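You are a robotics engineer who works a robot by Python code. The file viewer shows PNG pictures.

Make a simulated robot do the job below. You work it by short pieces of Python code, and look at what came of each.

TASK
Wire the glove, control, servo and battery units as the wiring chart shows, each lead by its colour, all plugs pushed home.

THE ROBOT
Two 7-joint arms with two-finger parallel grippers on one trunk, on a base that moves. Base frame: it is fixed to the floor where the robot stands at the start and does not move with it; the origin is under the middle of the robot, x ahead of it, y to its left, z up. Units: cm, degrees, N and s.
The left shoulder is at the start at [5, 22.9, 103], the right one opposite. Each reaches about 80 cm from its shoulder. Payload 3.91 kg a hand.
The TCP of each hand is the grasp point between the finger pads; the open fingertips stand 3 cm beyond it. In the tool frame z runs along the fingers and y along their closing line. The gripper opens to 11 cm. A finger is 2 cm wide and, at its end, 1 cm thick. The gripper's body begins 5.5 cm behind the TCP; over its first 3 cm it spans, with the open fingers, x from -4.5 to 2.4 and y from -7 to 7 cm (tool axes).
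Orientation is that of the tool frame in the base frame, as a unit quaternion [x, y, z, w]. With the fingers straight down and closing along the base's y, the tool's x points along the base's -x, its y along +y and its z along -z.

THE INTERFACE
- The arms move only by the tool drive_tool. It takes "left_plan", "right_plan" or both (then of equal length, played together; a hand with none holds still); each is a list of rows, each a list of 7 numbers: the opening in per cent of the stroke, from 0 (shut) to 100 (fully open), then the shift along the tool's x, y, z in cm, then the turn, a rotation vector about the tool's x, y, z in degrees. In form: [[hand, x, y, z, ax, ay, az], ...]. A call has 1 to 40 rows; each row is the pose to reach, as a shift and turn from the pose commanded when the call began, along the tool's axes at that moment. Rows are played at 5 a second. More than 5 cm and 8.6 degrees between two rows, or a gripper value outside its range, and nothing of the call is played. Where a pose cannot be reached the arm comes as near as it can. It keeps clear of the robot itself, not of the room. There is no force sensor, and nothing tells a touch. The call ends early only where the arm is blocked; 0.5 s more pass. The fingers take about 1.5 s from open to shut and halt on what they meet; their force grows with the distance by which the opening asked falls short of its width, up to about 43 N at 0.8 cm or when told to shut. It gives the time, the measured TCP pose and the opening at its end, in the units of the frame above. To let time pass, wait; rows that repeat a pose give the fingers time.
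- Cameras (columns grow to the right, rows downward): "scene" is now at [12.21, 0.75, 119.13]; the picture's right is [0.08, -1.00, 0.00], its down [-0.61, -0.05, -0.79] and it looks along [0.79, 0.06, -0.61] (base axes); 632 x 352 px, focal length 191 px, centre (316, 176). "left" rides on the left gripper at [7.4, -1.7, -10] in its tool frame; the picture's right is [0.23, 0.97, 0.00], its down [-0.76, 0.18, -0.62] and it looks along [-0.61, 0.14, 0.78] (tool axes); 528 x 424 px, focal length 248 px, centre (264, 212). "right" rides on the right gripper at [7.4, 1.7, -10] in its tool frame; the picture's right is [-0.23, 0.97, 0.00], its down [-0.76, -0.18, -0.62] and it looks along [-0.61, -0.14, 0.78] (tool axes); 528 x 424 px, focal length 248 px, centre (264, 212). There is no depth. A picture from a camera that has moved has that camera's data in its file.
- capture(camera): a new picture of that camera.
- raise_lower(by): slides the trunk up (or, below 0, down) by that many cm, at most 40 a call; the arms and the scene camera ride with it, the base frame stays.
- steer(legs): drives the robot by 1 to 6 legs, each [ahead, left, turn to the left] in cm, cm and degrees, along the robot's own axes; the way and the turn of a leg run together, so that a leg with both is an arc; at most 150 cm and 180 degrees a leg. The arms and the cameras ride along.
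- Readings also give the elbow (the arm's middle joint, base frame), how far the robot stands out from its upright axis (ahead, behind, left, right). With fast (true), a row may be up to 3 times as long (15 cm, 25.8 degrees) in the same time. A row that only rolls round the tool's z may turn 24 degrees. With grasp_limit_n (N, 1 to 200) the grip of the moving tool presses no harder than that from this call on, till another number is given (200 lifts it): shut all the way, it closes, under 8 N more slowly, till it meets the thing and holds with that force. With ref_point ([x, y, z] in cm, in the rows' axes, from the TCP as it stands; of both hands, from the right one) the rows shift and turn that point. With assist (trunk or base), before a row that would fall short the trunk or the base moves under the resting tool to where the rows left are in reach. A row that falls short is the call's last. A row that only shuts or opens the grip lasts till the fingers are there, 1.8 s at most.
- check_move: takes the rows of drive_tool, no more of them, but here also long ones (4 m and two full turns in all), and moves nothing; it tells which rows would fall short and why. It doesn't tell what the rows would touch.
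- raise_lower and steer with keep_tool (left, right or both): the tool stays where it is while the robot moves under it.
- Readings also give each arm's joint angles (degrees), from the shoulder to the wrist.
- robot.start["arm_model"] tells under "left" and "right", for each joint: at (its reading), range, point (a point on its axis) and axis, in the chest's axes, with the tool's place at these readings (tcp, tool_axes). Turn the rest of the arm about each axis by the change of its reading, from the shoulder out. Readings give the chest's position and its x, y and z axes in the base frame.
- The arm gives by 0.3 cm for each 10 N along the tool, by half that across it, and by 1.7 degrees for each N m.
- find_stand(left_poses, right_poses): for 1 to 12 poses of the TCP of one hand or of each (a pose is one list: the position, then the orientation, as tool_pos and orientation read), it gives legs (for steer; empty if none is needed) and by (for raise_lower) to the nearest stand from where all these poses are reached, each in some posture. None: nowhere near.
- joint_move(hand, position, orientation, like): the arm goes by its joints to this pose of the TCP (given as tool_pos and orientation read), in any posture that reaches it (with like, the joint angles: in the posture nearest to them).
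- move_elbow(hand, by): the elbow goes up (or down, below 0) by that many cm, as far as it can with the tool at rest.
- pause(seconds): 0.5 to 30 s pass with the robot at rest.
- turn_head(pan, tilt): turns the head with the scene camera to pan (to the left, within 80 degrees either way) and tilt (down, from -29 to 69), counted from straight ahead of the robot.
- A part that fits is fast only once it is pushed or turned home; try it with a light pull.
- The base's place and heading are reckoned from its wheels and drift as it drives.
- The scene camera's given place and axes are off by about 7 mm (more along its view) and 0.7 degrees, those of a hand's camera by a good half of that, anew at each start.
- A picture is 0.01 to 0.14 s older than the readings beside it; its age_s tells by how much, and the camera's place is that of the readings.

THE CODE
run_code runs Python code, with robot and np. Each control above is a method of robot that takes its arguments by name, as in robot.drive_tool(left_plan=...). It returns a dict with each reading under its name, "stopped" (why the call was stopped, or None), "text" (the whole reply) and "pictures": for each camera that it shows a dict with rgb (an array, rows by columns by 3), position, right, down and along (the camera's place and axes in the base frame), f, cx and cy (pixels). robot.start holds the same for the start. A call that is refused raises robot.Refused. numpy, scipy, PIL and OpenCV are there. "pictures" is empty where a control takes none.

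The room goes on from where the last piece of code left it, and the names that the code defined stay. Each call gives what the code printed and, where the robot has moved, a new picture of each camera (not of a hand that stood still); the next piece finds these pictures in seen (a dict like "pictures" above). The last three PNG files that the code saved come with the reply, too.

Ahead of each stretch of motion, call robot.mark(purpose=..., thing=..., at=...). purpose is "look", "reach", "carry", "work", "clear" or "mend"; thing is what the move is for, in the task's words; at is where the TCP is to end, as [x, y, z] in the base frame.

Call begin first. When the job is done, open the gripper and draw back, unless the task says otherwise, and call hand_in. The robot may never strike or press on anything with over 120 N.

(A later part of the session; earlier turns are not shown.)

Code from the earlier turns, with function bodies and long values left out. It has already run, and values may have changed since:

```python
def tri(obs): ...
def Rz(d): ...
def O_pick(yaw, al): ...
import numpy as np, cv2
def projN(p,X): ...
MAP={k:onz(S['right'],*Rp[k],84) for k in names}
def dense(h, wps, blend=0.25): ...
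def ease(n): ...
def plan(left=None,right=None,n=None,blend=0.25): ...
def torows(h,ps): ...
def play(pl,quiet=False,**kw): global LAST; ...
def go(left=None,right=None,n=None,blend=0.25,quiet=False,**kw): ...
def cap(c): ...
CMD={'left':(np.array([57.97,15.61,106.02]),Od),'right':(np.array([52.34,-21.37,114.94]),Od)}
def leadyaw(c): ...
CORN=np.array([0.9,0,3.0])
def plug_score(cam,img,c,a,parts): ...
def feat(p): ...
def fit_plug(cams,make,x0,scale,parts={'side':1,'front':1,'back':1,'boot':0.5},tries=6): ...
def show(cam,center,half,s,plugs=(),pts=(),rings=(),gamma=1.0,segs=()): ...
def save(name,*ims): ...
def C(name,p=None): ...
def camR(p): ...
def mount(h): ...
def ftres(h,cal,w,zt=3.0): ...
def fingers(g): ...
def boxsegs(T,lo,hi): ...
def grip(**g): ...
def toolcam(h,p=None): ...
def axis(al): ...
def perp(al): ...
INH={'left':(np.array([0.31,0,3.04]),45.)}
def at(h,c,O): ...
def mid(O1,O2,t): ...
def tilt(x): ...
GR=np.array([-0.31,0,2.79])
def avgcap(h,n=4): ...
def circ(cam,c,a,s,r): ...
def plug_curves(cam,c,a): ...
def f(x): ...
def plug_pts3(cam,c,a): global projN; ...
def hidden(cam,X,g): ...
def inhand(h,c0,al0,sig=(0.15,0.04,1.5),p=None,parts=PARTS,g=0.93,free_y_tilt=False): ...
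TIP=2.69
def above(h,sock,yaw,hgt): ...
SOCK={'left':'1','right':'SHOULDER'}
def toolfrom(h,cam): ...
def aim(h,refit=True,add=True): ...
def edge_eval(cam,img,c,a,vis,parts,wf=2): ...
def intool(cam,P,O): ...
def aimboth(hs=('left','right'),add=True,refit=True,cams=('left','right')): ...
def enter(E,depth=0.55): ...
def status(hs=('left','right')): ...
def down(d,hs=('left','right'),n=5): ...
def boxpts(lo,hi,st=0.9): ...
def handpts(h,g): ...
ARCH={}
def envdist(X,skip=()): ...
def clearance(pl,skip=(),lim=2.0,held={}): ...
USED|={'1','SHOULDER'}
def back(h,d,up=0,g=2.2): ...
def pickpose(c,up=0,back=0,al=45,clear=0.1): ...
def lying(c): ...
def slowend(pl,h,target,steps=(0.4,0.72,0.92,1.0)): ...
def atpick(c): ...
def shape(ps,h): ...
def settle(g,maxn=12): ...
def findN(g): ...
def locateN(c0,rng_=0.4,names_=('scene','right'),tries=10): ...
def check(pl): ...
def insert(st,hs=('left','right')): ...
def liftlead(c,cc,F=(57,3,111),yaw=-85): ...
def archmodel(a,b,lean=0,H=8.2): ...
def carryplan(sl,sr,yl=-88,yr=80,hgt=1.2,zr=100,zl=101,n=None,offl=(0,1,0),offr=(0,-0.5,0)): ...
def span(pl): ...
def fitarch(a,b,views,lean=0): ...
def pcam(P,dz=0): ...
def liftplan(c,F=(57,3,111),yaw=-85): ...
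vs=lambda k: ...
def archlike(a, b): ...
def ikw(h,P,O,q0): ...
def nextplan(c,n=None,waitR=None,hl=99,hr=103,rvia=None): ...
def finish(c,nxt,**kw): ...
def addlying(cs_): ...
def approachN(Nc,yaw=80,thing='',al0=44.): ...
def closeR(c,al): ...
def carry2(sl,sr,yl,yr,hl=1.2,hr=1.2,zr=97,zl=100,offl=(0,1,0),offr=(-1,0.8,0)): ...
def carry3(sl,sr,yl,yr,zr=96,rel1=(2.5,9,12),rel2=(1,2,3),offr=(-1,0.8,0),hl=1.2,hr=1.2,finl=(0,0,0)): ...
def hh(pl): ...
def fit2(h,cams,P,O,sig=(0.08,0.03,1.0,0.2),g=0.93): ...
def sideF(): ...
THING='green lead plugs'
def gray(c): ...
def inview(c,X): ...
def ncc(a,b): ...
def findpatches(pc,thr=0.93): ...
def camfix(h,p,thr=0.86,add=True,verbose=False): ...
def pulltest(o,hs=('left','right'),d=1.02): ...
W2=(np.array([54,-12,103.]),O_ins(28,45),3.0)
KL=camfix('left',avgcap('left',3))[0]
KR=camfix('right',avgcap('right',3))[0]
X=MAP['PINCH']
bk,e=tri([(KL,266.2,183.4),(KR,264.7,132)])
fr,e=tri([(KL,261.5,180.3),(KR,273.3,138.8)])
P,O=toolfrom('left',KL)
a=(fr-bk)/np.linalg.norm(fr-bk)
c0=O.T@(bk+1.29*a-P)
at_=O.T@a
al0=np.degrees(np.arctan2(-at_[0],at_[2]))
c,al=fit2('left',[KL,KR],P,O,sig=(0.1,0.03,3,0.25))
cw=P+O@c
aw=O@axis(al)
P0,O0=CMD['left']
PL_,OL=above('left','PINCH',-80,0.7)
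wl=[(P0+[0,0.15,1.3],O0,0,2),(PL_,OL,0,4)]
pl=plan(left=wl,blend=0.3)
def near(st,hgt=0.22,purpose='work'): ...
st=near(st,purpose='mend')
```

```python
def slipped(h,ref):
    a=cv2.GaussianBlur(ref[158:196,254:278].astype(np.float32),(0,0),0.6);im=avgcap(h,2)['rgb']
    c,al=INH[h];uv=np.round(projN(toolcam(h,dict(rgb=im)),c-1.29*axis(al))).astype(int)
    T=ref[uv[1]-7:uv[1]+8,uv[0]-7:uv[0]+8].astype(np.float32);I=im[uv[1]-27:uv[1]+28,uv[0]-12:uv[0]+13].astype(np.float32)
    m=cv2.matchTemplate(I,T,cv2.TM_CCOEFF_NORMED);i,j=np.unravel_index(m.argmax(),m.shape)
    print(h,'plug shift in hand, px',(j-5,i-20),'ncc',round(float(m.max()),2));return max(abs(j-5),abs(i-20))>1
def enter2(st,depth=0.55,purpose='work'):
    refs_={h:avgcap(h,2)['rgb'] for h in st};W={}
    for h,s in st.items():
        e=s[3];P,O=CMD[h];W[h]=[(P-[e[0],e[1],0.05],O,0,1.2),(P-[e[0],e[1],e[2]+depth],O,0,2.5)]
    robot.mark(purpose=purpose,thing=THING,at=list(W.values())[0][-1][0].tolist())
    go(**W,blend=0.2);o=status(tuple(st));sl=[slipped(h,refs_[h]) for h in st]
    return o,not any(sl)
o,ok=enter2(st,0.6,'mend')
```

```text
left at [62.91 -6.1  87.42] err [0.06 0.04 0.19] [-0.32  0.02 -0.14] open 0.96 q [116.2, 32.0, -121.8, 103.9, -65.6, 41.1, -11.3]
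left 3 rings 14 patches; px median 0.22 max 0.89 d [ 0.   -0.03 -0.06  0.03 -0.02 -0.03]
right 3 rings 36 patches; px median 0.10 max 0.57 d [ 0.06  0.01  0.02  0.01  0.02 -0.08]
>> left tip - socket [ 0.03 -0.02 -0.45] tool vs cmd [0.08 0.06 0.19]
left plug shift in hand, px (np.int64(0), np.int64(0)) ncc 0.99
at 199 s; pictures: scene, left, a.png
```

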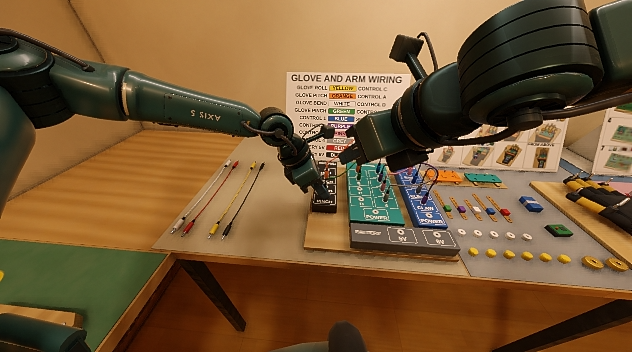

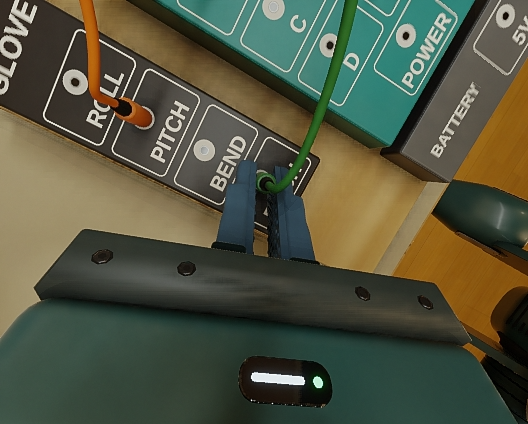

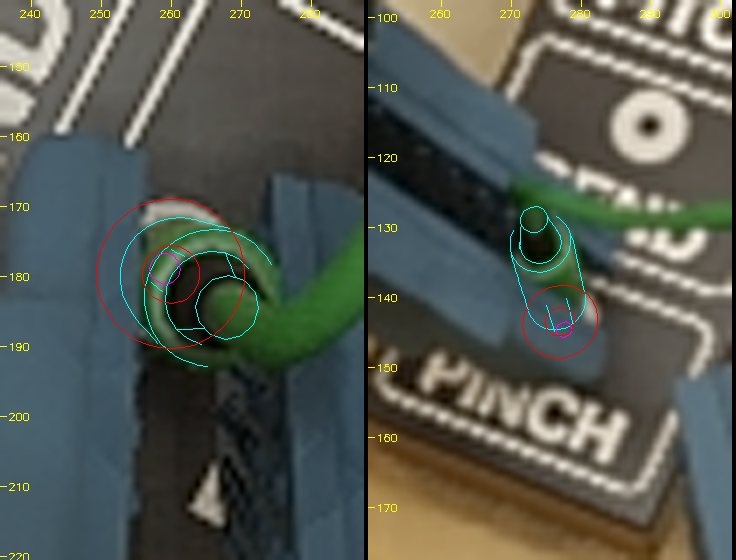

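```python
robot.mark(purpose='mend',thing='green lead plug',at=(CMD['left'][0]-[0,0,0.45]).tolist())
down(0.45,('left',),n=3);o=status(('left',))
down(-0.33,('left',),n=2);o=status(('left',))
grip(left=1.8)
down(-1.1,('left',),n=3)
c,al=INH['left'];INH['left']=(c+1.1*axis(al),al)
st=aimboth(hs=('left',))
```

```text
left at [62.94 -6.16 87.07] err [ 0.09 -0.02  0.29] [-0.42 -0.05 -0.04] open 0.96 q [116.0, 31.9, -121.9, 103.9, -65.9, 40.7, -11.2]
left 3 rings 13 patches; px median 0.25 max 0.85 d [ 0.05 -0.04 -0.13  0.06  0.06 -0.05]
right 3 rings 38 patches; px median 0.10 max 1.26 d [ 0.06  0.01  0.02 -0.01  0.01 -0.08]
>> left tip - socket [ 0.03 -0.02 -0.67] tool vs cmd [0.07 0.07 0.42]
left at [62.94 -6.16 87.06] err [ 0.09 -0.02 -0.05] [-0.32  0.02 -0.14] open 0.96 q [116.0, 32.0, -121.9, 103.9, -65.9, 40.8, -11.2]
left 3 rings 13 patches; px median 0.26 max 0.80 d [ 0.04 -0.05 -0.12  0.05  0.06 -0.05]
right 3 rings 37 patches; px median 0.11 max 0.73 d [ 0.05  0.01  0.02  0.    0.02 -0.08]
>> left tip - socket [ 0.03 -0.02 -0.69] tool vs cmd [0.08 0.07 0.06]
left open 1.85 None
left at [62.99 -6.18 88.29] err [ 0.14 -0.04  0.08] [-0.08 -0.04 -0.12] open 1.86 q [117.0, 32.1, -121.0, 103.8, -65.0, 42.4, -11.3]
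left 3 rings 18 patches; px median 0.19 max 0.81 d [-0.12 -0.07 -0.08  0.09 -0.02 -0.07]
right 3 rings 36 patches; px median 0.11 max 0.53 d [ 0.06  0.01  0.02  0.    0.02 -0.08]
left fit2 perp,y,tilt,ray [ 0.   -0.    0.32  0.1 ] w [1, 0.6] scores [0.66, 0.56] c [-0.09  0.    2.78] al 28.9
>> left tip - socket [ 0.01  0.01 -0.81] axis [-0.08  0.55] tool vs cmd [0.07 0.06 0.05]
at 202 s; pictures: scene, left, a.png
```

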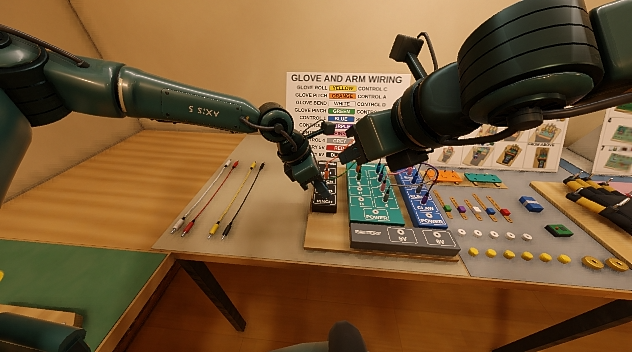

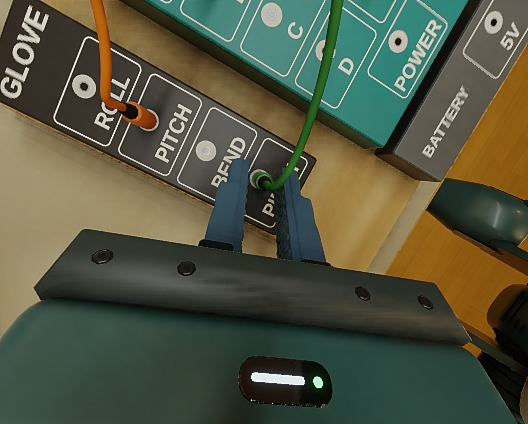

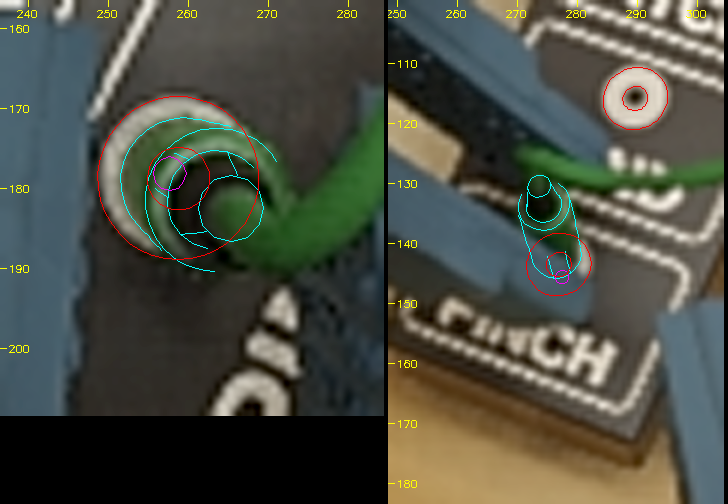

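```python
grip(left=0);ref=avgcap('left',2)['rgb']
robot.mark(purpose='work',thing=THING,at=(CMD['left'][0]-[0,0,1.62]).tolist())
down(1.62,('left',),n=6);o=status(('left',));slipped('left',ref)
```

```text
left open 0.98 None
left at [62.9  -6.16 87.75] err [ 0.05 -0.02  1.16] [-0.71 -0.56 -0.  ] open 0.98 q [116.1, 32.3, -121.3, 104.0, -66.1, 41.1, -11.1]
left 3 rings 17 patches; px median 0.21 max 0.84 d [-0.03  0.01  0.02  0.04 -0.02  0.02]
right 3 rings 38 patches; px median 0.10 max 0.48 d [ 0.07  0.07 -0.09 -0.04  0.07 -0.  ]
>> left tip - socket [ 0.03 -0.01 -1.33] tool vs cmd [0.06 0.07 1.14]
left plug shift in hand, px (np.int64(0), np.int64(0)) ncc 0.97
at 204 s; pictures: scene, left, a.png
```

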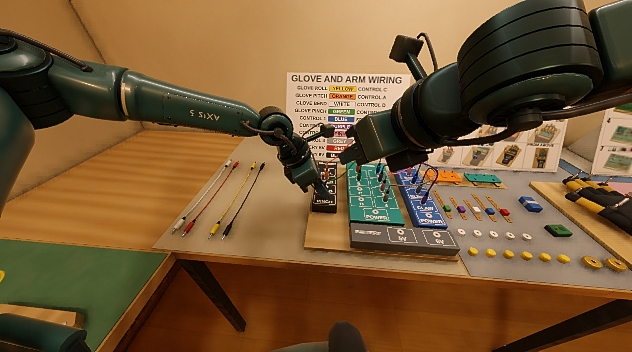

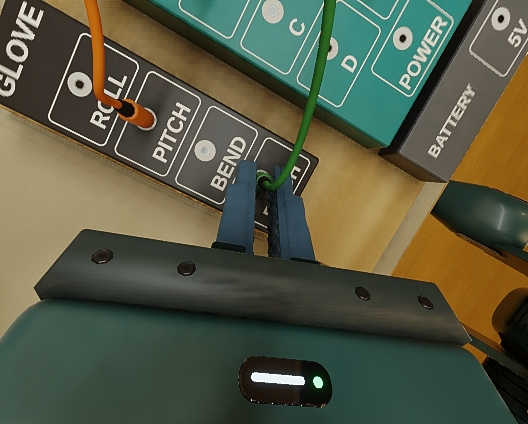

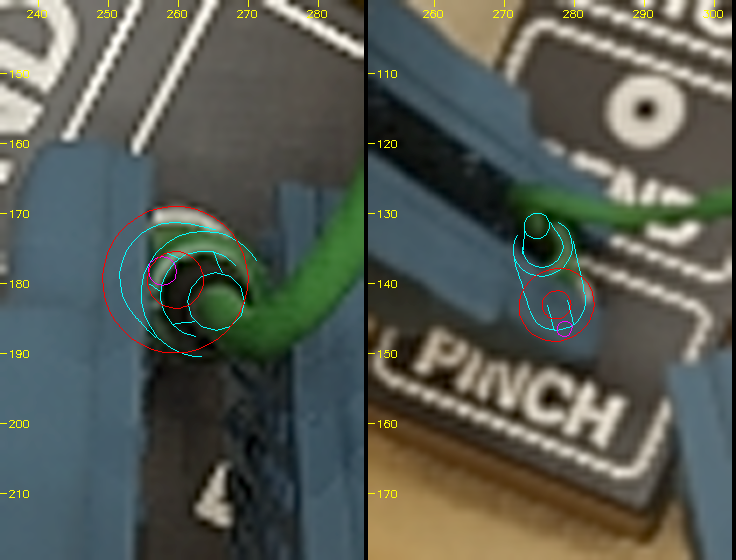

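```python
down(0.22,('left',),n=2);o2=status(('left',));print(o2['left'][2]-o['left'][2])
```

```text
left at [62.89 -6.15 87.74] err [ 0.04 -0.01  1.37] [-0.87 -0.46 -0.2 ] open 0.98 q [116.1, 32.3, -121.3, 104.0, -66.1, 41.0, -11.1]
left 3 rings 17 patches; px median 0.19 max 0.88 d [-0.02 -0.03  0.01  0.04  0.04  0.04]
right 3 rings 36 patches; px median 0.09 max 0.48 d [ 0.07  0.07 -0.08 -0.04  0.07  0.  ]
>> left tip - socket [ 0.03 -0.02 -1.34] tool vs cmd [0.06 0.09 1.35]
-0.005764259776626091
at 205 s; pictures: scene, a.png
```

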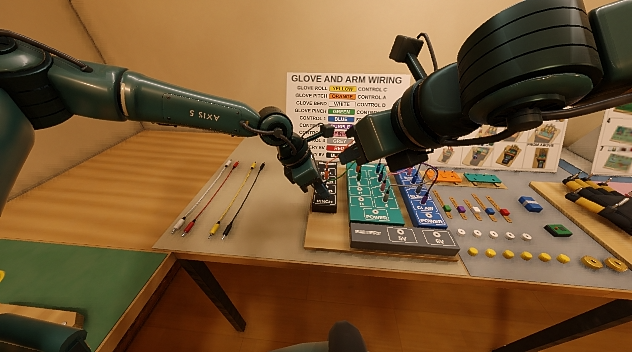

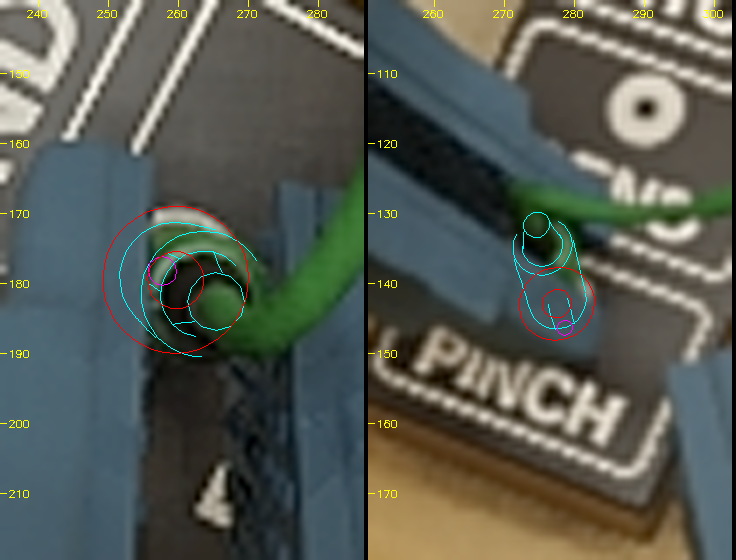

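```python
assert pulltest(o2,('left',),1.47)
USED.add('PINCH');ARCH['green']=archlike('PINCH','B')
def pickpose(c,up=0,back=0,al=45,clear=0.04):
    y=leadyaw(c);O=O_pick(y,al);d=Rz(y)[:,0]
    corner=MAP['F'+c]-d*(0.47+back)+[0,0.1,-0.527+clear+up]
    return corner-O@CORN,O
def leftonly(c,hl=97):
    Pp,Op=pickpose(c);b=back('left',5);Om=mid(b[1],Op,0.55)
    wl=[b+(2,),((b[0]+Pp)/2*[1,1,0]+[-2,2,hl],Om,2.2),(Pp+[-2,0.3,6],Op,2.2),(Pp+[-0.3,0,1.3],Op,2.2,2.2),(Pp,Op,2.2,1.8)]
    return plan(left=wl,blend=0.5),Pp
lying('yellow')
robot.mark(purpose='clear',thing='green lead',at=back('left',5)[0].tolist())
grip(left=2.2)
pl,Pp=leftonly('yellow');clearance(pl)
if check(pl):
    robot.mark(purpose='reach',thing='yellow lead',at=Pp.tolist());play(pl);cc=atpick('yellow');addlying(['yellow','black','red','white'])
```

```text
left at [62.93 -6.2  87.76] err [ 0.08 -0.06 -0.08] [ 0.01  0.07 -0.07] open 0.98 q [116.3, 32.1, -121.1, 103.9, -65.9, 42.0, -10.9]
left 3 rings 16 patches; px median 0.22 max 0.81 d [-0.08 -0.06 -0.14  0.06 -0.06 -0.06]
right 3 rings 36 patches; px median 0.09 max 0.35 d [-0.08 -0.   -0.02  0.03 -0.06 -0.07]
>> left tip - socket [ 0.03 -0.01 -1.35] tool vs cmd [ 0.1   0.04 -0.12]
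yellow far plug off by [-0.02  0.15] 0.68
left open 2.13 None
left 24 rows; finger-table 0.0@23, finger-plugPINCH 0.5@0, finger-archgreen 0.9@0, finger-units 1.7@0
hand-hand 5.4@0
every row is in reach
left at [81.19 16.87 82.78] err [0.04 0.01 0.13] [-0.06 -0.11 -0.11] open 2.14 q [104.5, 51.3, -122.9, 94.0, -127.8, 41.4, -109.7]
left perp,y,tilt,ytilt [ 0.1   0.    0.02 -0.18] score 0.62 c [ 0.28 -0.1   3.06] al 45.0
expected [ 0.22 -0.1   3.  ]
yellow [ 0.05 -0.03] 0.54
black [ 0.1  -0.03] 0.6
red [ 0.2  -0.02] 0.71
white [0.15 0.03] 0.47
at 213 s; pictures: scene, left, a.png, b.png
```

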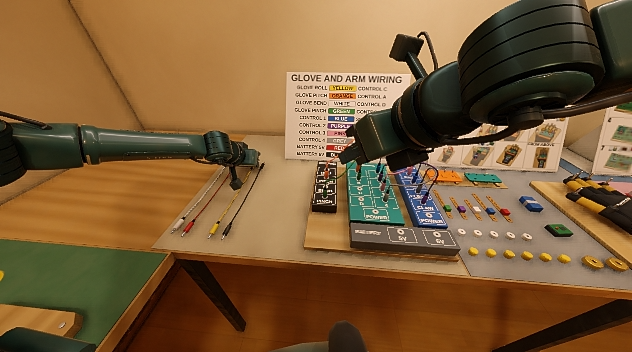

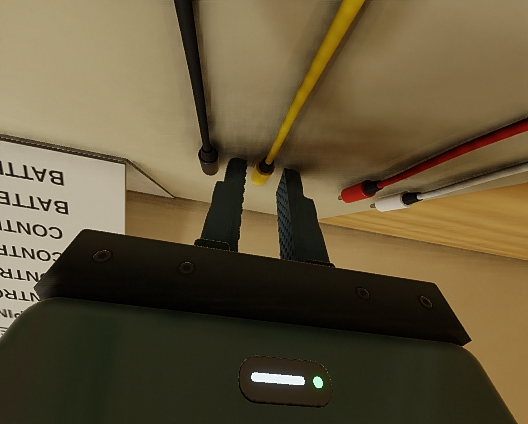

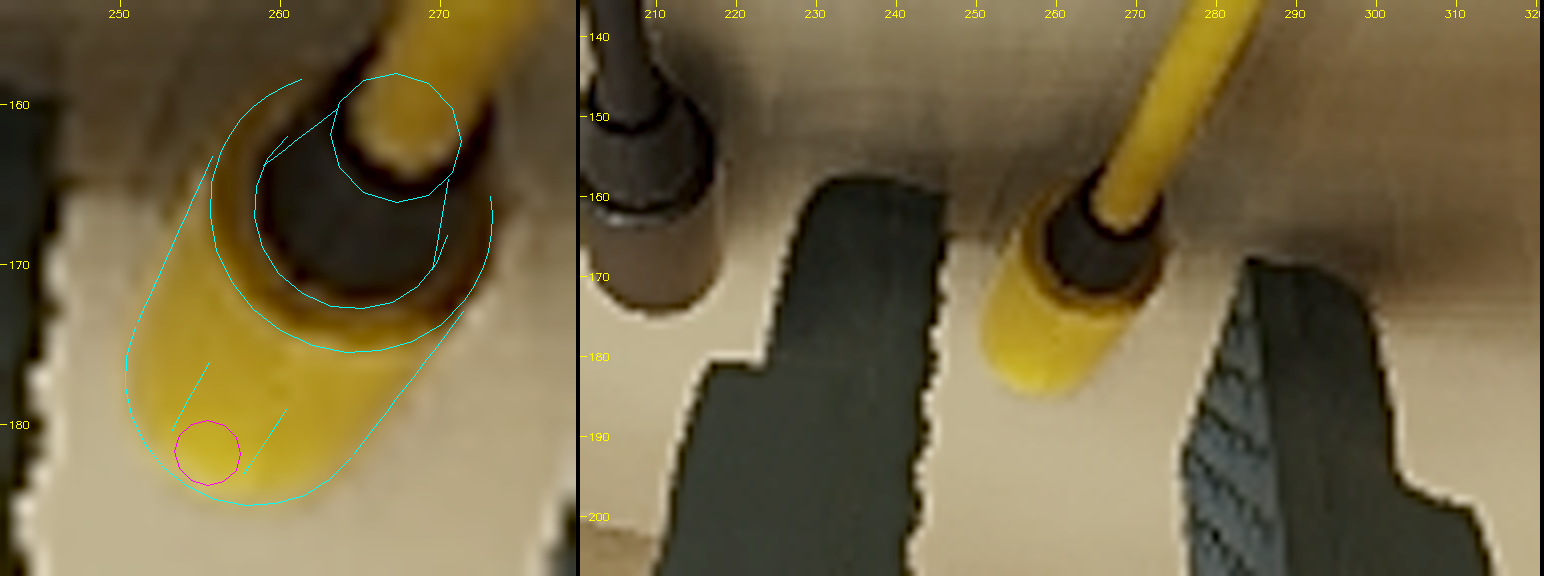

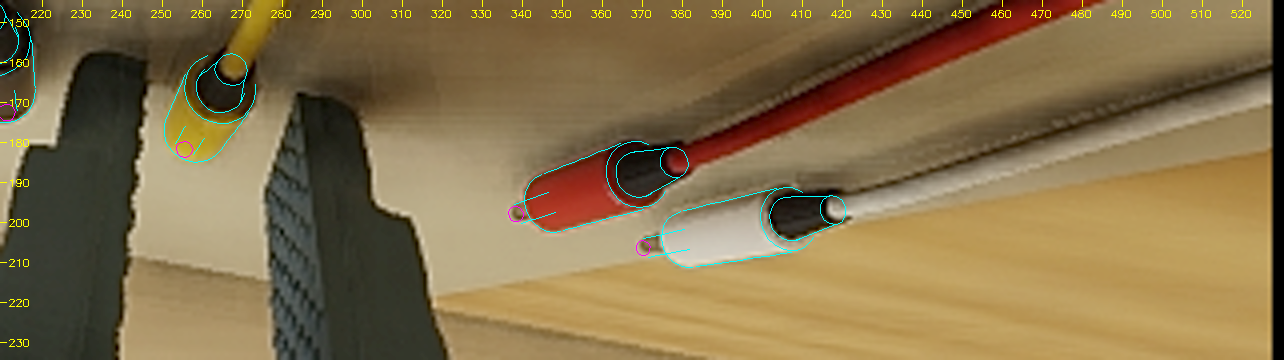

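```python
pickpose.__defaults__=(0,0,45,0.1)
liftlead('yellow',cc,F=(61,4,112),yaw=-85)
robot.pause(seconds=3)
```

```text
left open 0.94 None
left 30 rows; finger-table 0.1@0, plug-table 0.4@0
hand-hand 15.9@29
every row is in reach
left at [ 60.86   6.42 114.1 ] err [0.05 0.03 0.05] [-0.22  0.13  0.21] open 0.94 q [136.2, 56.5, -105.1, 97.2, -38.0, 71.6, -31.9]
at 224 s; pictures: scene, left
```

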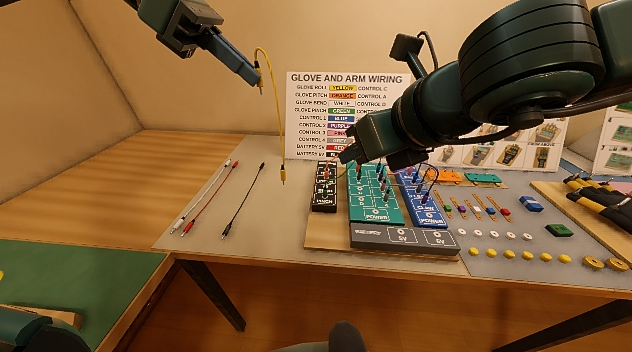

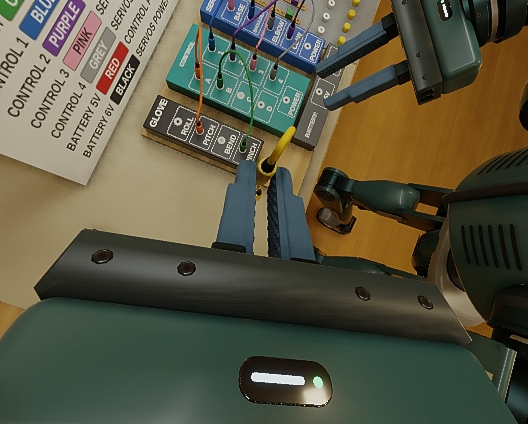

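```python
g=np.array([59.9,1.1,94.0]);settle(g,20);Nc,Nt=locateN(g,[0.8,0.8,0.2],tries=14)
xF,im=sideF()
cs=C('scene');cr=C('right');cl_=C('left')
save('b.png',show(cr,(350,110),(90,85),4,segs=[ARCH['green'],vs('C'),vs('D')]),show(cl_,(240,90),(60,70),5,segs=[ARCH['green'],vs('C'),vs('D')]))
save('c.png',im,show(cs,(350,175),(40,40),8,segs=[ARCH['green']]))
```

```text
motion [8. 9.]
N [59.91  1.27 94.04] tilt [-2.    1.07] score 0.69
F right,up [-0.13  0.17] 0.6
at 225 s; pictures: a.png, b.png, c.png
```

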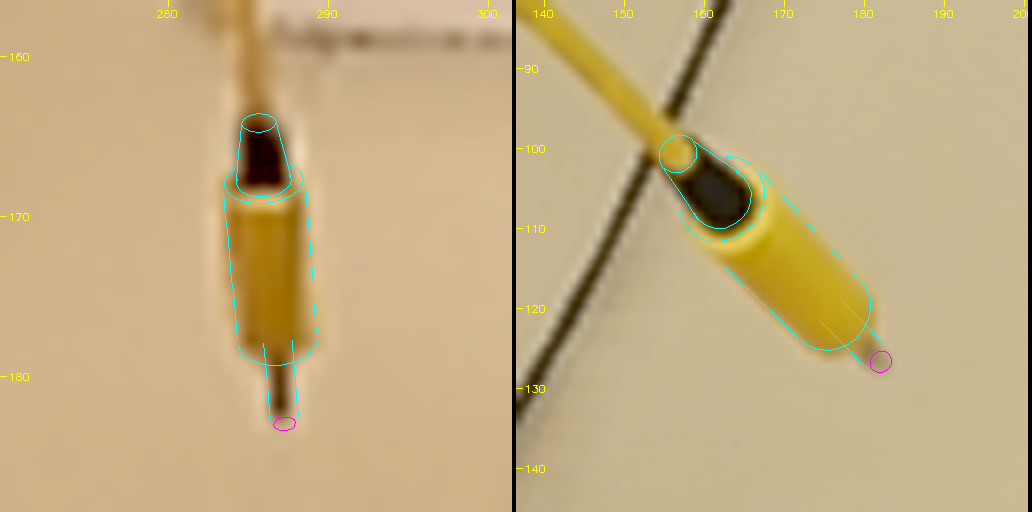

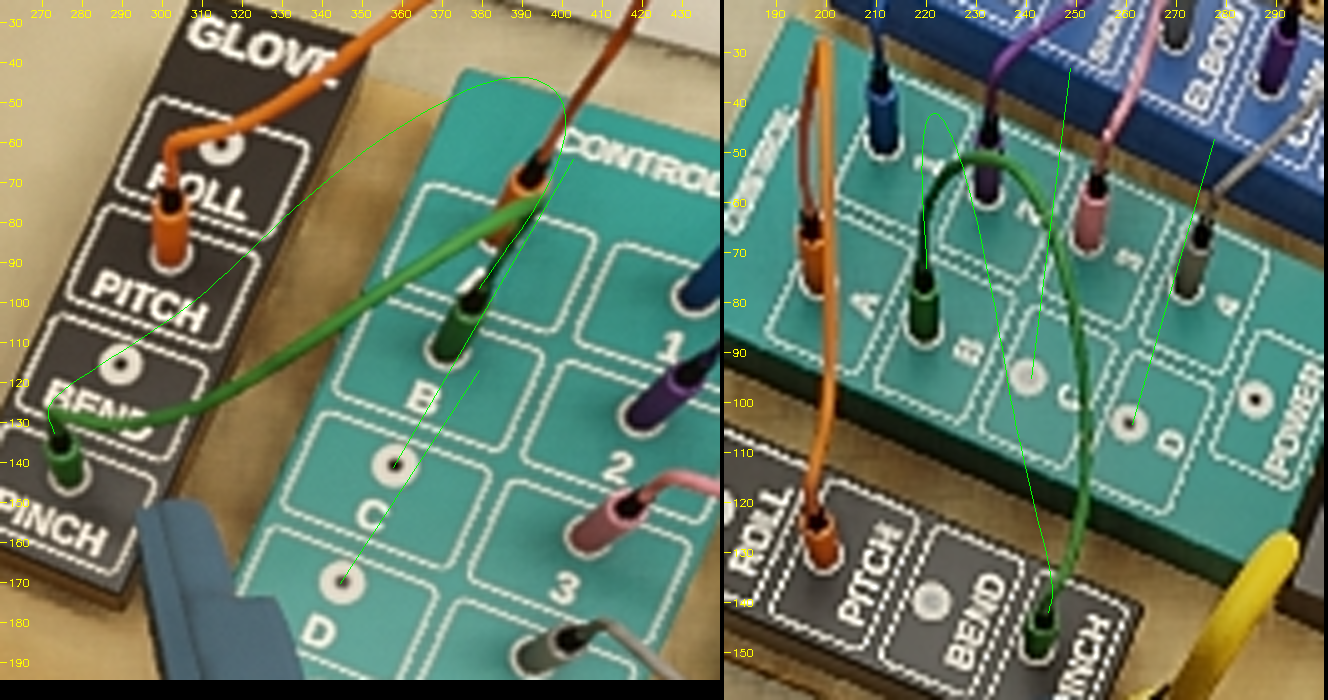

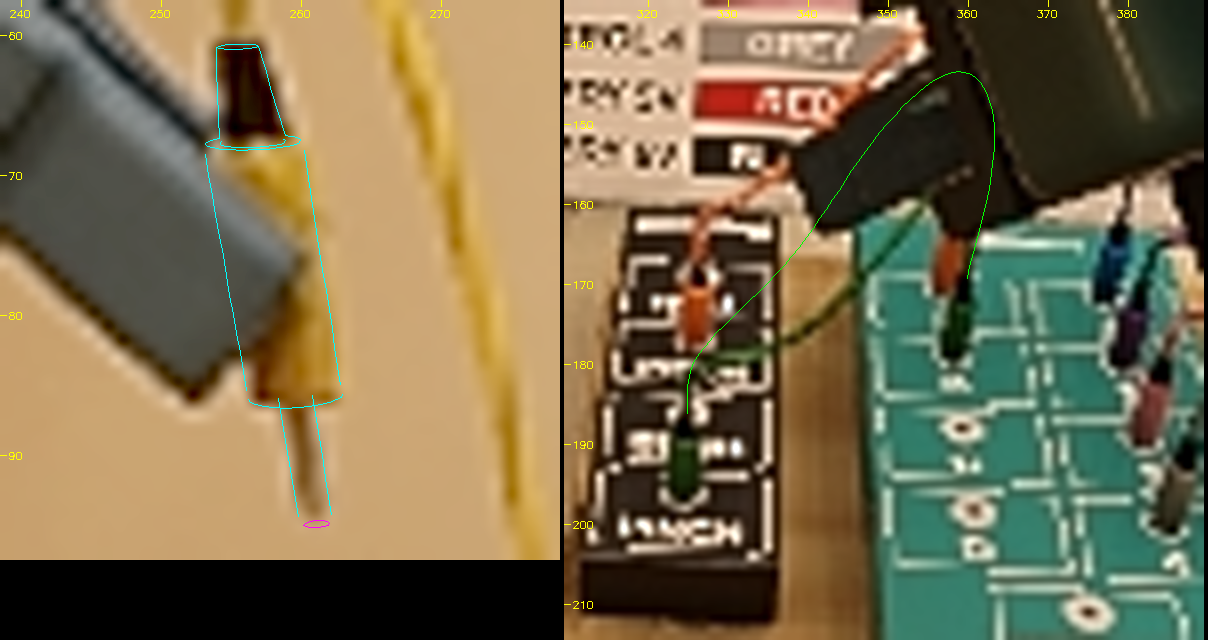

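```python
ARCH['green']=fitarch('PINCH','B',[(cr,[(275,128),(283,130),(293,130.5),(310,126),(330,114),(355,97),(380,80),(393,74),(388,85)]),(cl_,[(249,132),(252,118),(252,102),(250,82),(244,62),(237,53),(231,51),(224,54),(220,62)]),(cs,[(326,180),(333,179),(340,176),(347,169),(354,160)])],-25)
ARCH['orange']=fitarch('PITCH','A',[(cr,[(302,62),(306,59),(320,56),(340,44),(365,26),(416,28),(405,48)]),(cl_,[(198,113),(201,100),(201,70),(200,45),(199,28),(196,42),(195.5,55)]),(cs,[(327,163),(331,159),(337,155),(346,145),(353,139)])],-10)
print(MAP['C'],MAP['D'])
c,al,i1=approachN(Nc,yaw=20,thing='yellow lead, second plug',al0=46)
if np.linalg.norm(c-GR)<0.5: i2=closeR(c,al);save('b.png',i1,i2)
else: save('b.png',i1);raise RuntimeError('off')
```

```text
PINCH B cost 3.5 top [ 66.23 -15.66  94.57]
[[63.1, -7.3, 87.4], [62.9, -7.6, 89.4], [62.8, -9.7, 90.1], [63.6, -12.2, 91.8], [65.0, -14.3, 93.9], [66.9, -16.2, 94.5], [68.9, -17.4, 92.9], [70.0, -17.6, 89.9]]
PITCH A cost 3.9 top [ 72.26 -16.12  96.02]
[[71.1, -8.2, 87.4], [70.9, -8.6, 89.5], [70.8, -10.6, 91.3], [71.2, -12.7, 93.5], [71.9, -15.0, 95.6], [72.6, -17.1, 95.6], [73.5, -18.0, 93.1], [74.0, -18.0, 89.9]]
[ 66.05 -16.97  83.89] [ 62.09 -16.52  83.89]
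right 9 rows; 
hand-hand 4.4@8
every row is in reach
right at [58.19  0.62 96.14] err [-0.08 -0.05 -0.09] [ 0.21 -0.02  0.29] open 2.99 q [128.3, 4.1, -110.1, 111.0, -108.3, 52.5, 90.6]
right perp,y,tilt,ytilt [ 0.11  0.07 -0.14 -0.86] score 0.73 c [-0.23  0.07  2.87] al 45.9
right open 0.92 None
right perp,y,tilt,ytilt [ 0.    0.01 -0.01  0.06] score 0.74 c [-0.23  0.01  2.87] al 45.8
at 228 s; pictures: scene, right, b.png
```

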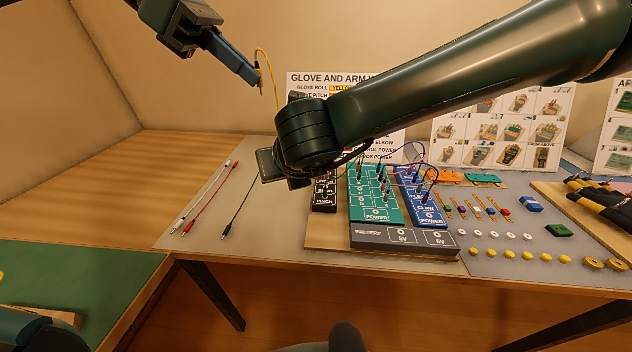

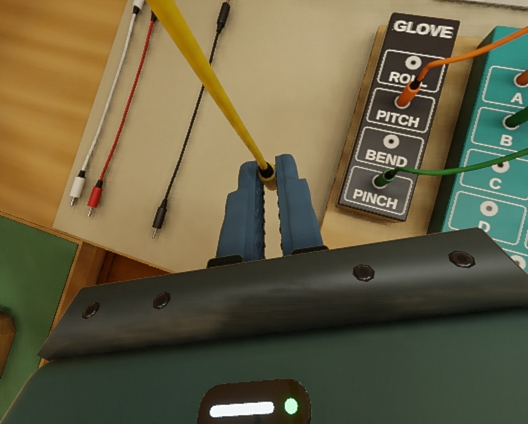

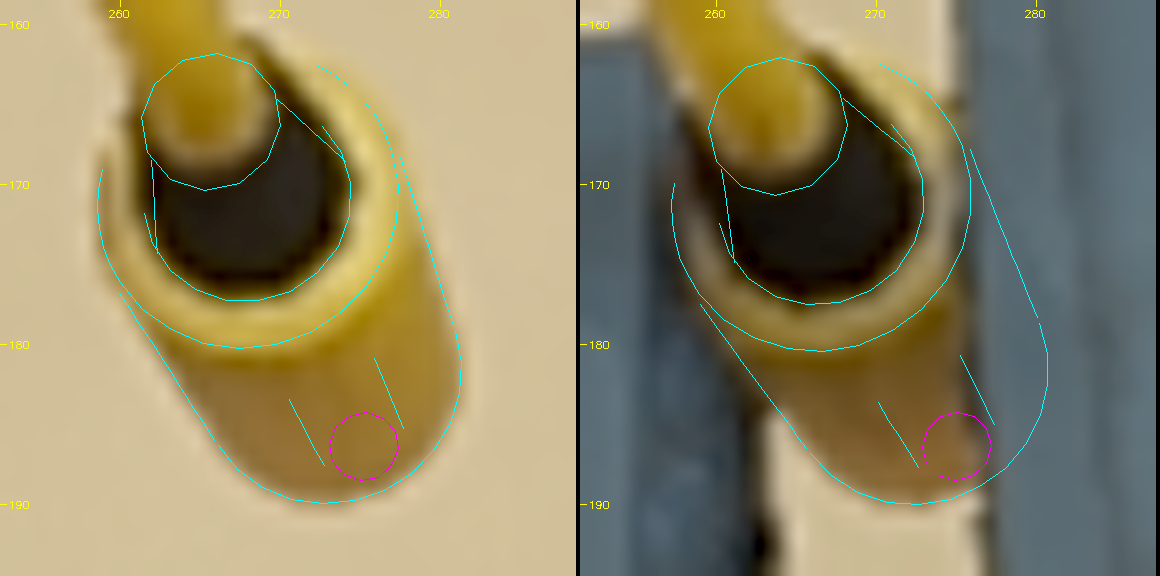

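```python
SOCK.update(left='ROLL',right='C');THING='yellow lead plugs'
PL_,OL=above('left','ROLL',-95,0.9);PR_,OR=above('right','C',-10,0.9);P0,O0=CMD['left'];P1,O1=CMD['right']
c1=P1+O1@INH['right'][0];top=np.array([63.2,-17.8,97.5]);w1=np.array([61,-6,97.5]);Ow=mid(O1,OR,0.55);Ol=mid(O0,OL,0.5)
wr=[(at('right',w1,Ow),Ow,0,3.5),(at('right',top,OR),OR,0,4),(PR_+[-2.3,-0.4,3.2],OR,0,2.8),(PR_+[-0.3,0,0.9],OR,0,2),(PR_,OR,0,1.5)]
wl=[(at('left',[66,2,108],Ol),Ol,0,3.5),(at('left',[73.8,-7.8,100.5],OL),OL,0,4),(PL_+[-0.3,0,5],OL,0,2.8),(PL_+[0,0,1.5],OL,0,2),(PL_,OL,0,1.5)]
pl=plan(left=wl,right=wr,blend=0.5);clearance(pl,held=['left','right'],lim=3);span(pl)
if hh(pl)>2.8 and check(pl):
    robot.mark(purpose='carry',thing='yellow lead',at=PL_.tolist())
    r=play(pl);st=aimboth()
```

```text
left 16 rows; plug-units 0.9@15, finger-plugPITCH 2.0@15, finger-archorange 2.4@15, finger-units 2.8@15
right 16 rows; plug-units 0.9@15, finger-archgreen 1.4@13, plug-archgreen 2.5@6, body-archgreen 2.6@15, finger-plugB 2.7@15, finger-units 3.0@15
hand-hand 4.7@0
plug distance [18. 16. 15. 14. 14. 14. 14. 14. 15. 14. 14. 14. 13. 13. 12. 12.]
hand gaps [ 4.7  5.7  7.3  8.8  9.2 10.  10.9 11.4 11.6 11.5 11.1 10.6 10.   9.5  9.3  9.2]
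every row is in reach
left at [75.24 -6.39 89.51] err [-0.01 -0.12 -0.02] [ 0.06 -0.24  0.19] open 0.94 q [98.6, 27.9, -106.6, 64.2, -37.3, 57.2, -65.6]
right at [ 64.13 -16.62  89.86] err [-0.05  0.01  0.21] [-0.04  0.03  0.39] open 0.91 q [123.6, 15.7, -126.0, 113.4, -119.8, 60.7, 109.3]
left 2 rings 19 patches; px median 0.12 max 0.48 d [ 0.    0.04  0.03 -0.07 -0.02  0.06]
right 2 rings 19 patches; px median 0.15 max 0.58 d [-0.07  0.11 -0.14  0.03 -0.04  0.03]
left fit2 perp,y,tilt,ray [ 0.03  0.01  0.06 -0.17] w [1, 0.6] scores [0.82, 0.82] c [0.35 0.01 3.02] al 45.1
>> left tip - socket [0.06 0.06 1.08] axis [0.07 0.07] tool vs cmd [0.05 0.04 0.02]
right fit2 perp,y,tilt,ray [-0.01  0.   -0.03  0.05] w [1, 0.6] scores [0.75, 0.85] c [-0.26  0.01  2.91] al 45.8
>> right tip - socket [-0.15  0.06  1.01] axis [-0.06 -0.03] tool vs cmd [-0.16  0.05  0.16]
at 232 s; pictures: scene, right, left, a.png
```

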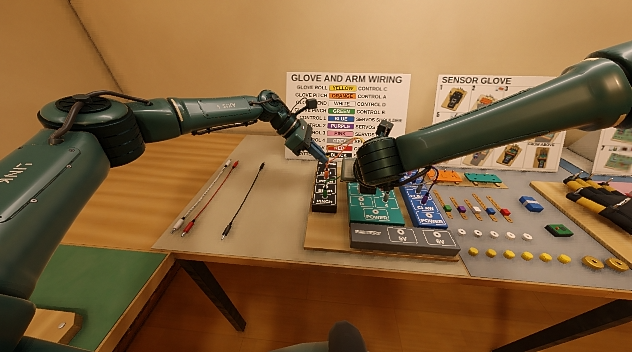

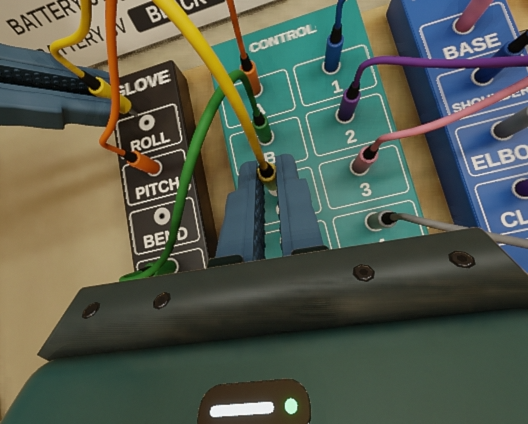

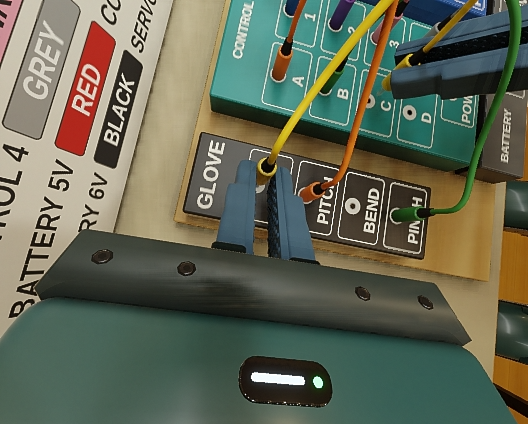

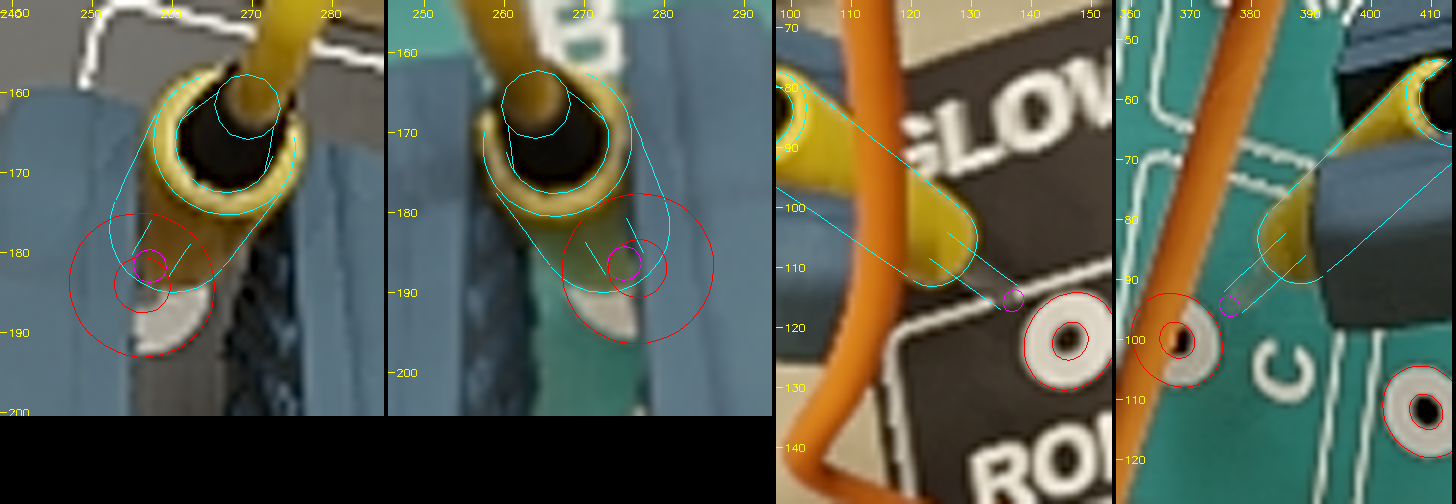

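```python
def insert2(st):
    hs=tuple(st);st=near(st)
    assert all(np.linalg.norm(s[3][:2])<0.15 for s in st.values())
    o,ok=enter2(st)
    if ok and all(o[h][2]<-0.2 and np.linalg.norm(o[h][:2])<0.15 for h in hs):
        refs_={h:avgcap(h,2)['rgb'] for h in hs}
        robot.mark(purpose='work',thing=THING,at=(CMD[hs[0]][0]-[0,0,1.78]).tolist())
        down(1.78,hs,n=6);o=status(hs);print('slipped',[slipped(h,refs_[h]) for h in hs]);return o
    print('NOT IN');return o
o=insert2(st)
def seated(K,keys,name='b.png',s=7):
    ims=[]
    for k in keys:
        cw=MAP[k]+[0,0,1.29];x,sc_=fit_plug([K],lambda x:(cw+[0,0,x[0]],[0,0,-1]),[0],[0.3],parts={'front':1,'back2':1,'bootbase':1},tries=3)
        print(k,'height over home %.2f score %.2f'%(x[0],sc_));ims.append(show(K,projN(K,cw+[0,0,0.3]),(30,30),s,[(cw,[0,0,-1])],rings=[MAP[k]],gamma=0.8))
    save(name,*ims)
seated(camfix('left',avgcap('left',3))[0],['PINCH','PITCH','A','B'])
```

```text
left at [75.3  -6.38 88.7 ] err [ 0.11 -0.05  0.03] [ 0.07 -0.09  0.13] open 0.94 q [97.7, 27.9, -106.6, 64.3, -37.5, 56.5, -66.0]
right at [ 64.11 -16.67  88.96] err [-0.22  0.02  0.1 ] [-0.06  0.03  0.14] open 0.87 q [122.3, 15.4, -126.4, 113.1, -121.3, 60.9, 110.4]
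left 2 rings 19 patches; px median 0.14 max 0.66 d [-0.08 -0.06 -0.05  0.03  0.    0.01]
right 1 rings 18 patches; px median 0.19 max 0.43 d [-0.01 -0.07 -0.19 -0.02 -0.04  0.02]
>> left tip - socket [0.02 0.06 0.24] axis [0.08 0.07] tool vs cmd [0.06 0.1  0.04]
>> right tip - socket [-0.03 -0.03  0.15] axis [ 0.08 -0.03] tool vs cmd [-0.19  0.03  0.09]
left at [75.14 -6.25 88.01] err [-0.03  0.14  0.13] [-0.01 -0.16  0.16] open 0.94 q [96.8, 27.8, -106.5, 64.2, -37.7, 55.9, -66.5]
right at [ 64.28 -16.73  88.23] err [-0.07 -0.08  0.08] [-0.14 -0.22 -0.02] open 0.87 q [121.4, 15.2, -126.7, 113.0, -122.5, 61.0, 111.2]
left 2 rings 18 patches; px median 0.15 max 0.47 d [ 0.02 -0.08 -0.08  0.04  0.14  0.  ]
right 0 rings 18 patches; px median 0.17 max 0.56 d [-0.   -0.06 -0.1   0.01 -0.02 -0.06]
>> left tip - socket [ 0.01 -0.01 -0.43] tool vs cmd [0.07 0.11 0.15]
>> right tip - socket [ 0.04 -0.01 -0.42] tool vs cmd [-0.17  0.02  0.21]
left plug shift in hand, px (np.int64(0), np.int64(0)) ncc 1.0
right plug shift in hand, px (np.int64(0), np.int64(0)) ncc 0.99
left at [75.24 -6.24 86.97] err [0.07 0.15 0.87] [-0.67 -0.51  0.31] open 0.94 q [95.2, 28.0, -106.0, 64.0, -37.8, 54.9, -67.7]
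right at [ 64.16 -16.61  87.42] err [-0.19  0.04  1.05] [-0.17 -1.09 -0.12] open 0.87 q [120.2, 14.4, -127.9, 113.0, -125.2, 61.1, 113.7]
left 1 rings 13 patches; px median 0.14 max 0.38 d [-0.26  0.02 -0.03  0.    0.11  0.13]
right 0 rings 16 patches; px median 0.23 max 0.58 d [-0.05  0.   -0.2   0.   -0.05 -0.03]
>> left tip - socket [ 0.02 -0.02 -1.46] tool vs cmd [0.05 0.15 0.87]
>> right tip - socket [ 0.05 -0.02 -1.44] tool vs cmd [-0.23  0.02  0.94]
left plug shift in hand, px (np.int64(0), np.int64(0)) ncc 1.0
right plug shift in hand, px (np.int64(0), np.int64(0)) ncc 0.99
slipped [np.False_, np.False_]
left 1 rings 13 patches; px median 0.14 max 0.38 d [-0.26  0.02 -0.03  0.    0.11  0.13]
PINCH height over home -0.01 score 0.79
PITCH height over home 0.05 score 0.84
A height over home 0.01 score 0.88
B height over home 0.00 score 0.66
at 236 s; pictures: scene, right, left, a.png, b.png
```

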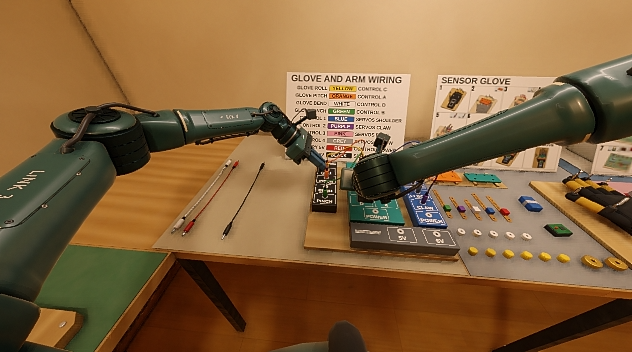

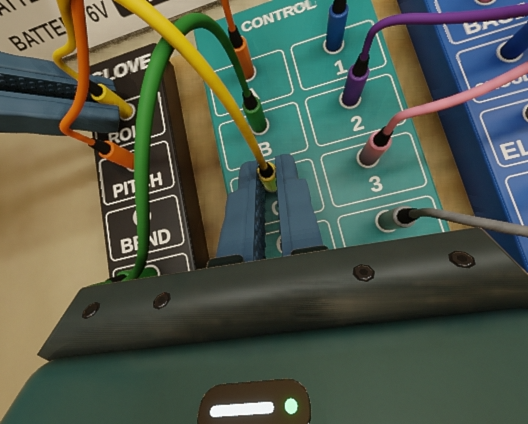

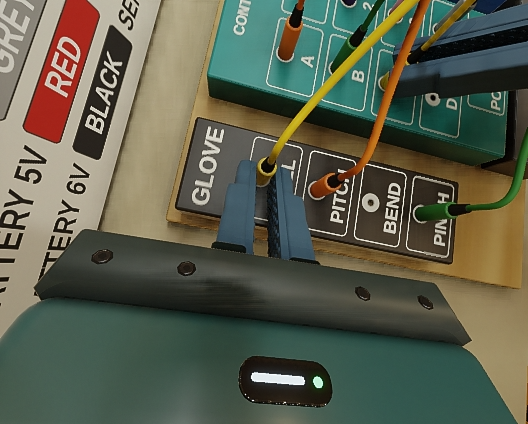

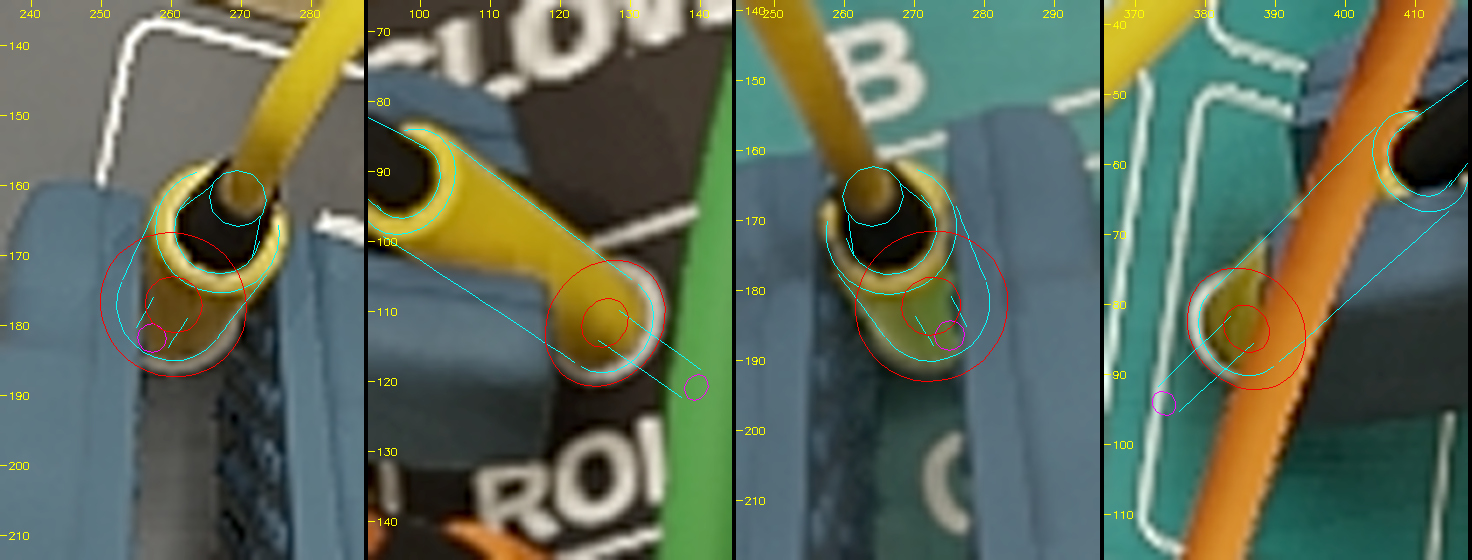

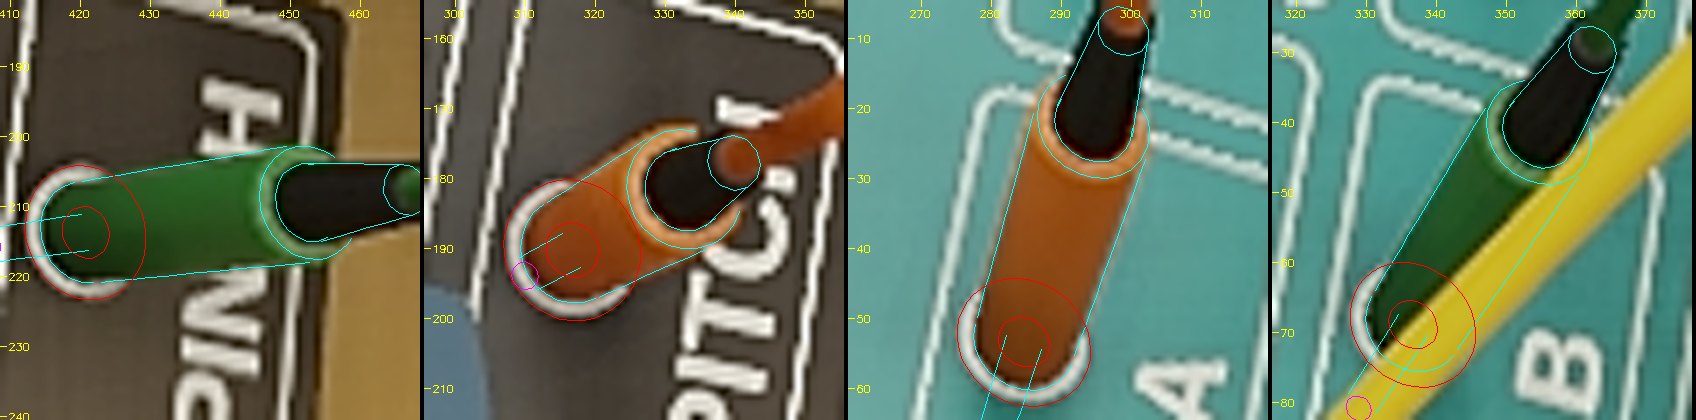

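```python
run_keep=dict(MAP);lying('white')
MAP['Fwhite']=MAP['Fwhite']+[-0.12,0.03,0];MAP['Fred']=MAP['Fred']+[-0.1,0.05,0]
WAITR=W2
if pulltest(o,d={'left':1.02,'right':1.08}): cc=finish('yellow','white',rvia=(57,-15.5,99))
```

```text
white far plug off by [-0.08 -0.  ] 0.61
left at [75.26 -6.28 87.  ] err [ 0.09  0.11 -0.12] [-0.04 -0.19  0.08] open 0.94 q [95.9, 28.0, -106.3, 64.5, -38.3, 55.2, -66.8]
right at [ 64.13 -16.75  87.3 ] err [-0.22 -0.1  -0.15] [-0.11  0.14 -0.02] open 0.87 q [120.7, 14.7, -127.4, 113.0, -123.5, 60.7, 112.2]
left 1 rings 12 patches; px median 0.13 max 0.37 d [-0.08 -0.01 -0.04  0.04  0.09  0.15]
right 0 rings 15 patches; px median 0.18 max 0.38 d [ 0.02  0.01 -0.12 -0.04 -0.05 -0.  ]
>> left tip - socket [ 0.02 -0.01 -1.46] tool vs cmd [ 0.07  0.1  -0.12]
>> right tip - socket [ 0.03 -0.02 -1.44] tool vs cmd [-0.16  0.01 -0.09]
left open 2.15 None
right open 2.19 None
left 24 rows; finger-table 0.1@23, finger-plugROLL 0.5@0, finger-units 1.1@0, finger-archyellow 1.2@0, finger-plugPITCH 1.3@0, finger-archorange 1.8@0
right 24 rows; finger-plugC 0.6@1, finger-archyellow 0.9@1, finger-units 1.1@0, body-archgreen 1.5@0, finger-archgreen 1.6@5
hand-hand 8.8@0
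every row is in reach
left at [82.55 25.89 82.83] err [ 0.04 -0.16  0.12] [-0.3   0.16  0.13] open 2.12 q [104.3, 60.6, -122.6, 87.7, -116.5, 33.8, -129.9]
right at [ 53.86 -12.03 102.86] err [-0.14 -0.03 -0.14] [-0.06  0.15  0.17] open 2.85 q [138.7, 34.8, -110.6, 127.6, -92.6, 47.6, 62.9]
left perp,y,tilt,ytilt [-0.    0.13 -0.04 -0.23] score 0.37 c [0.25 0.03 3.04] al 45.0
expected [ 0.26 -0.1   3.04]
at 244 s; pictures: scene, right, left, a.png
```

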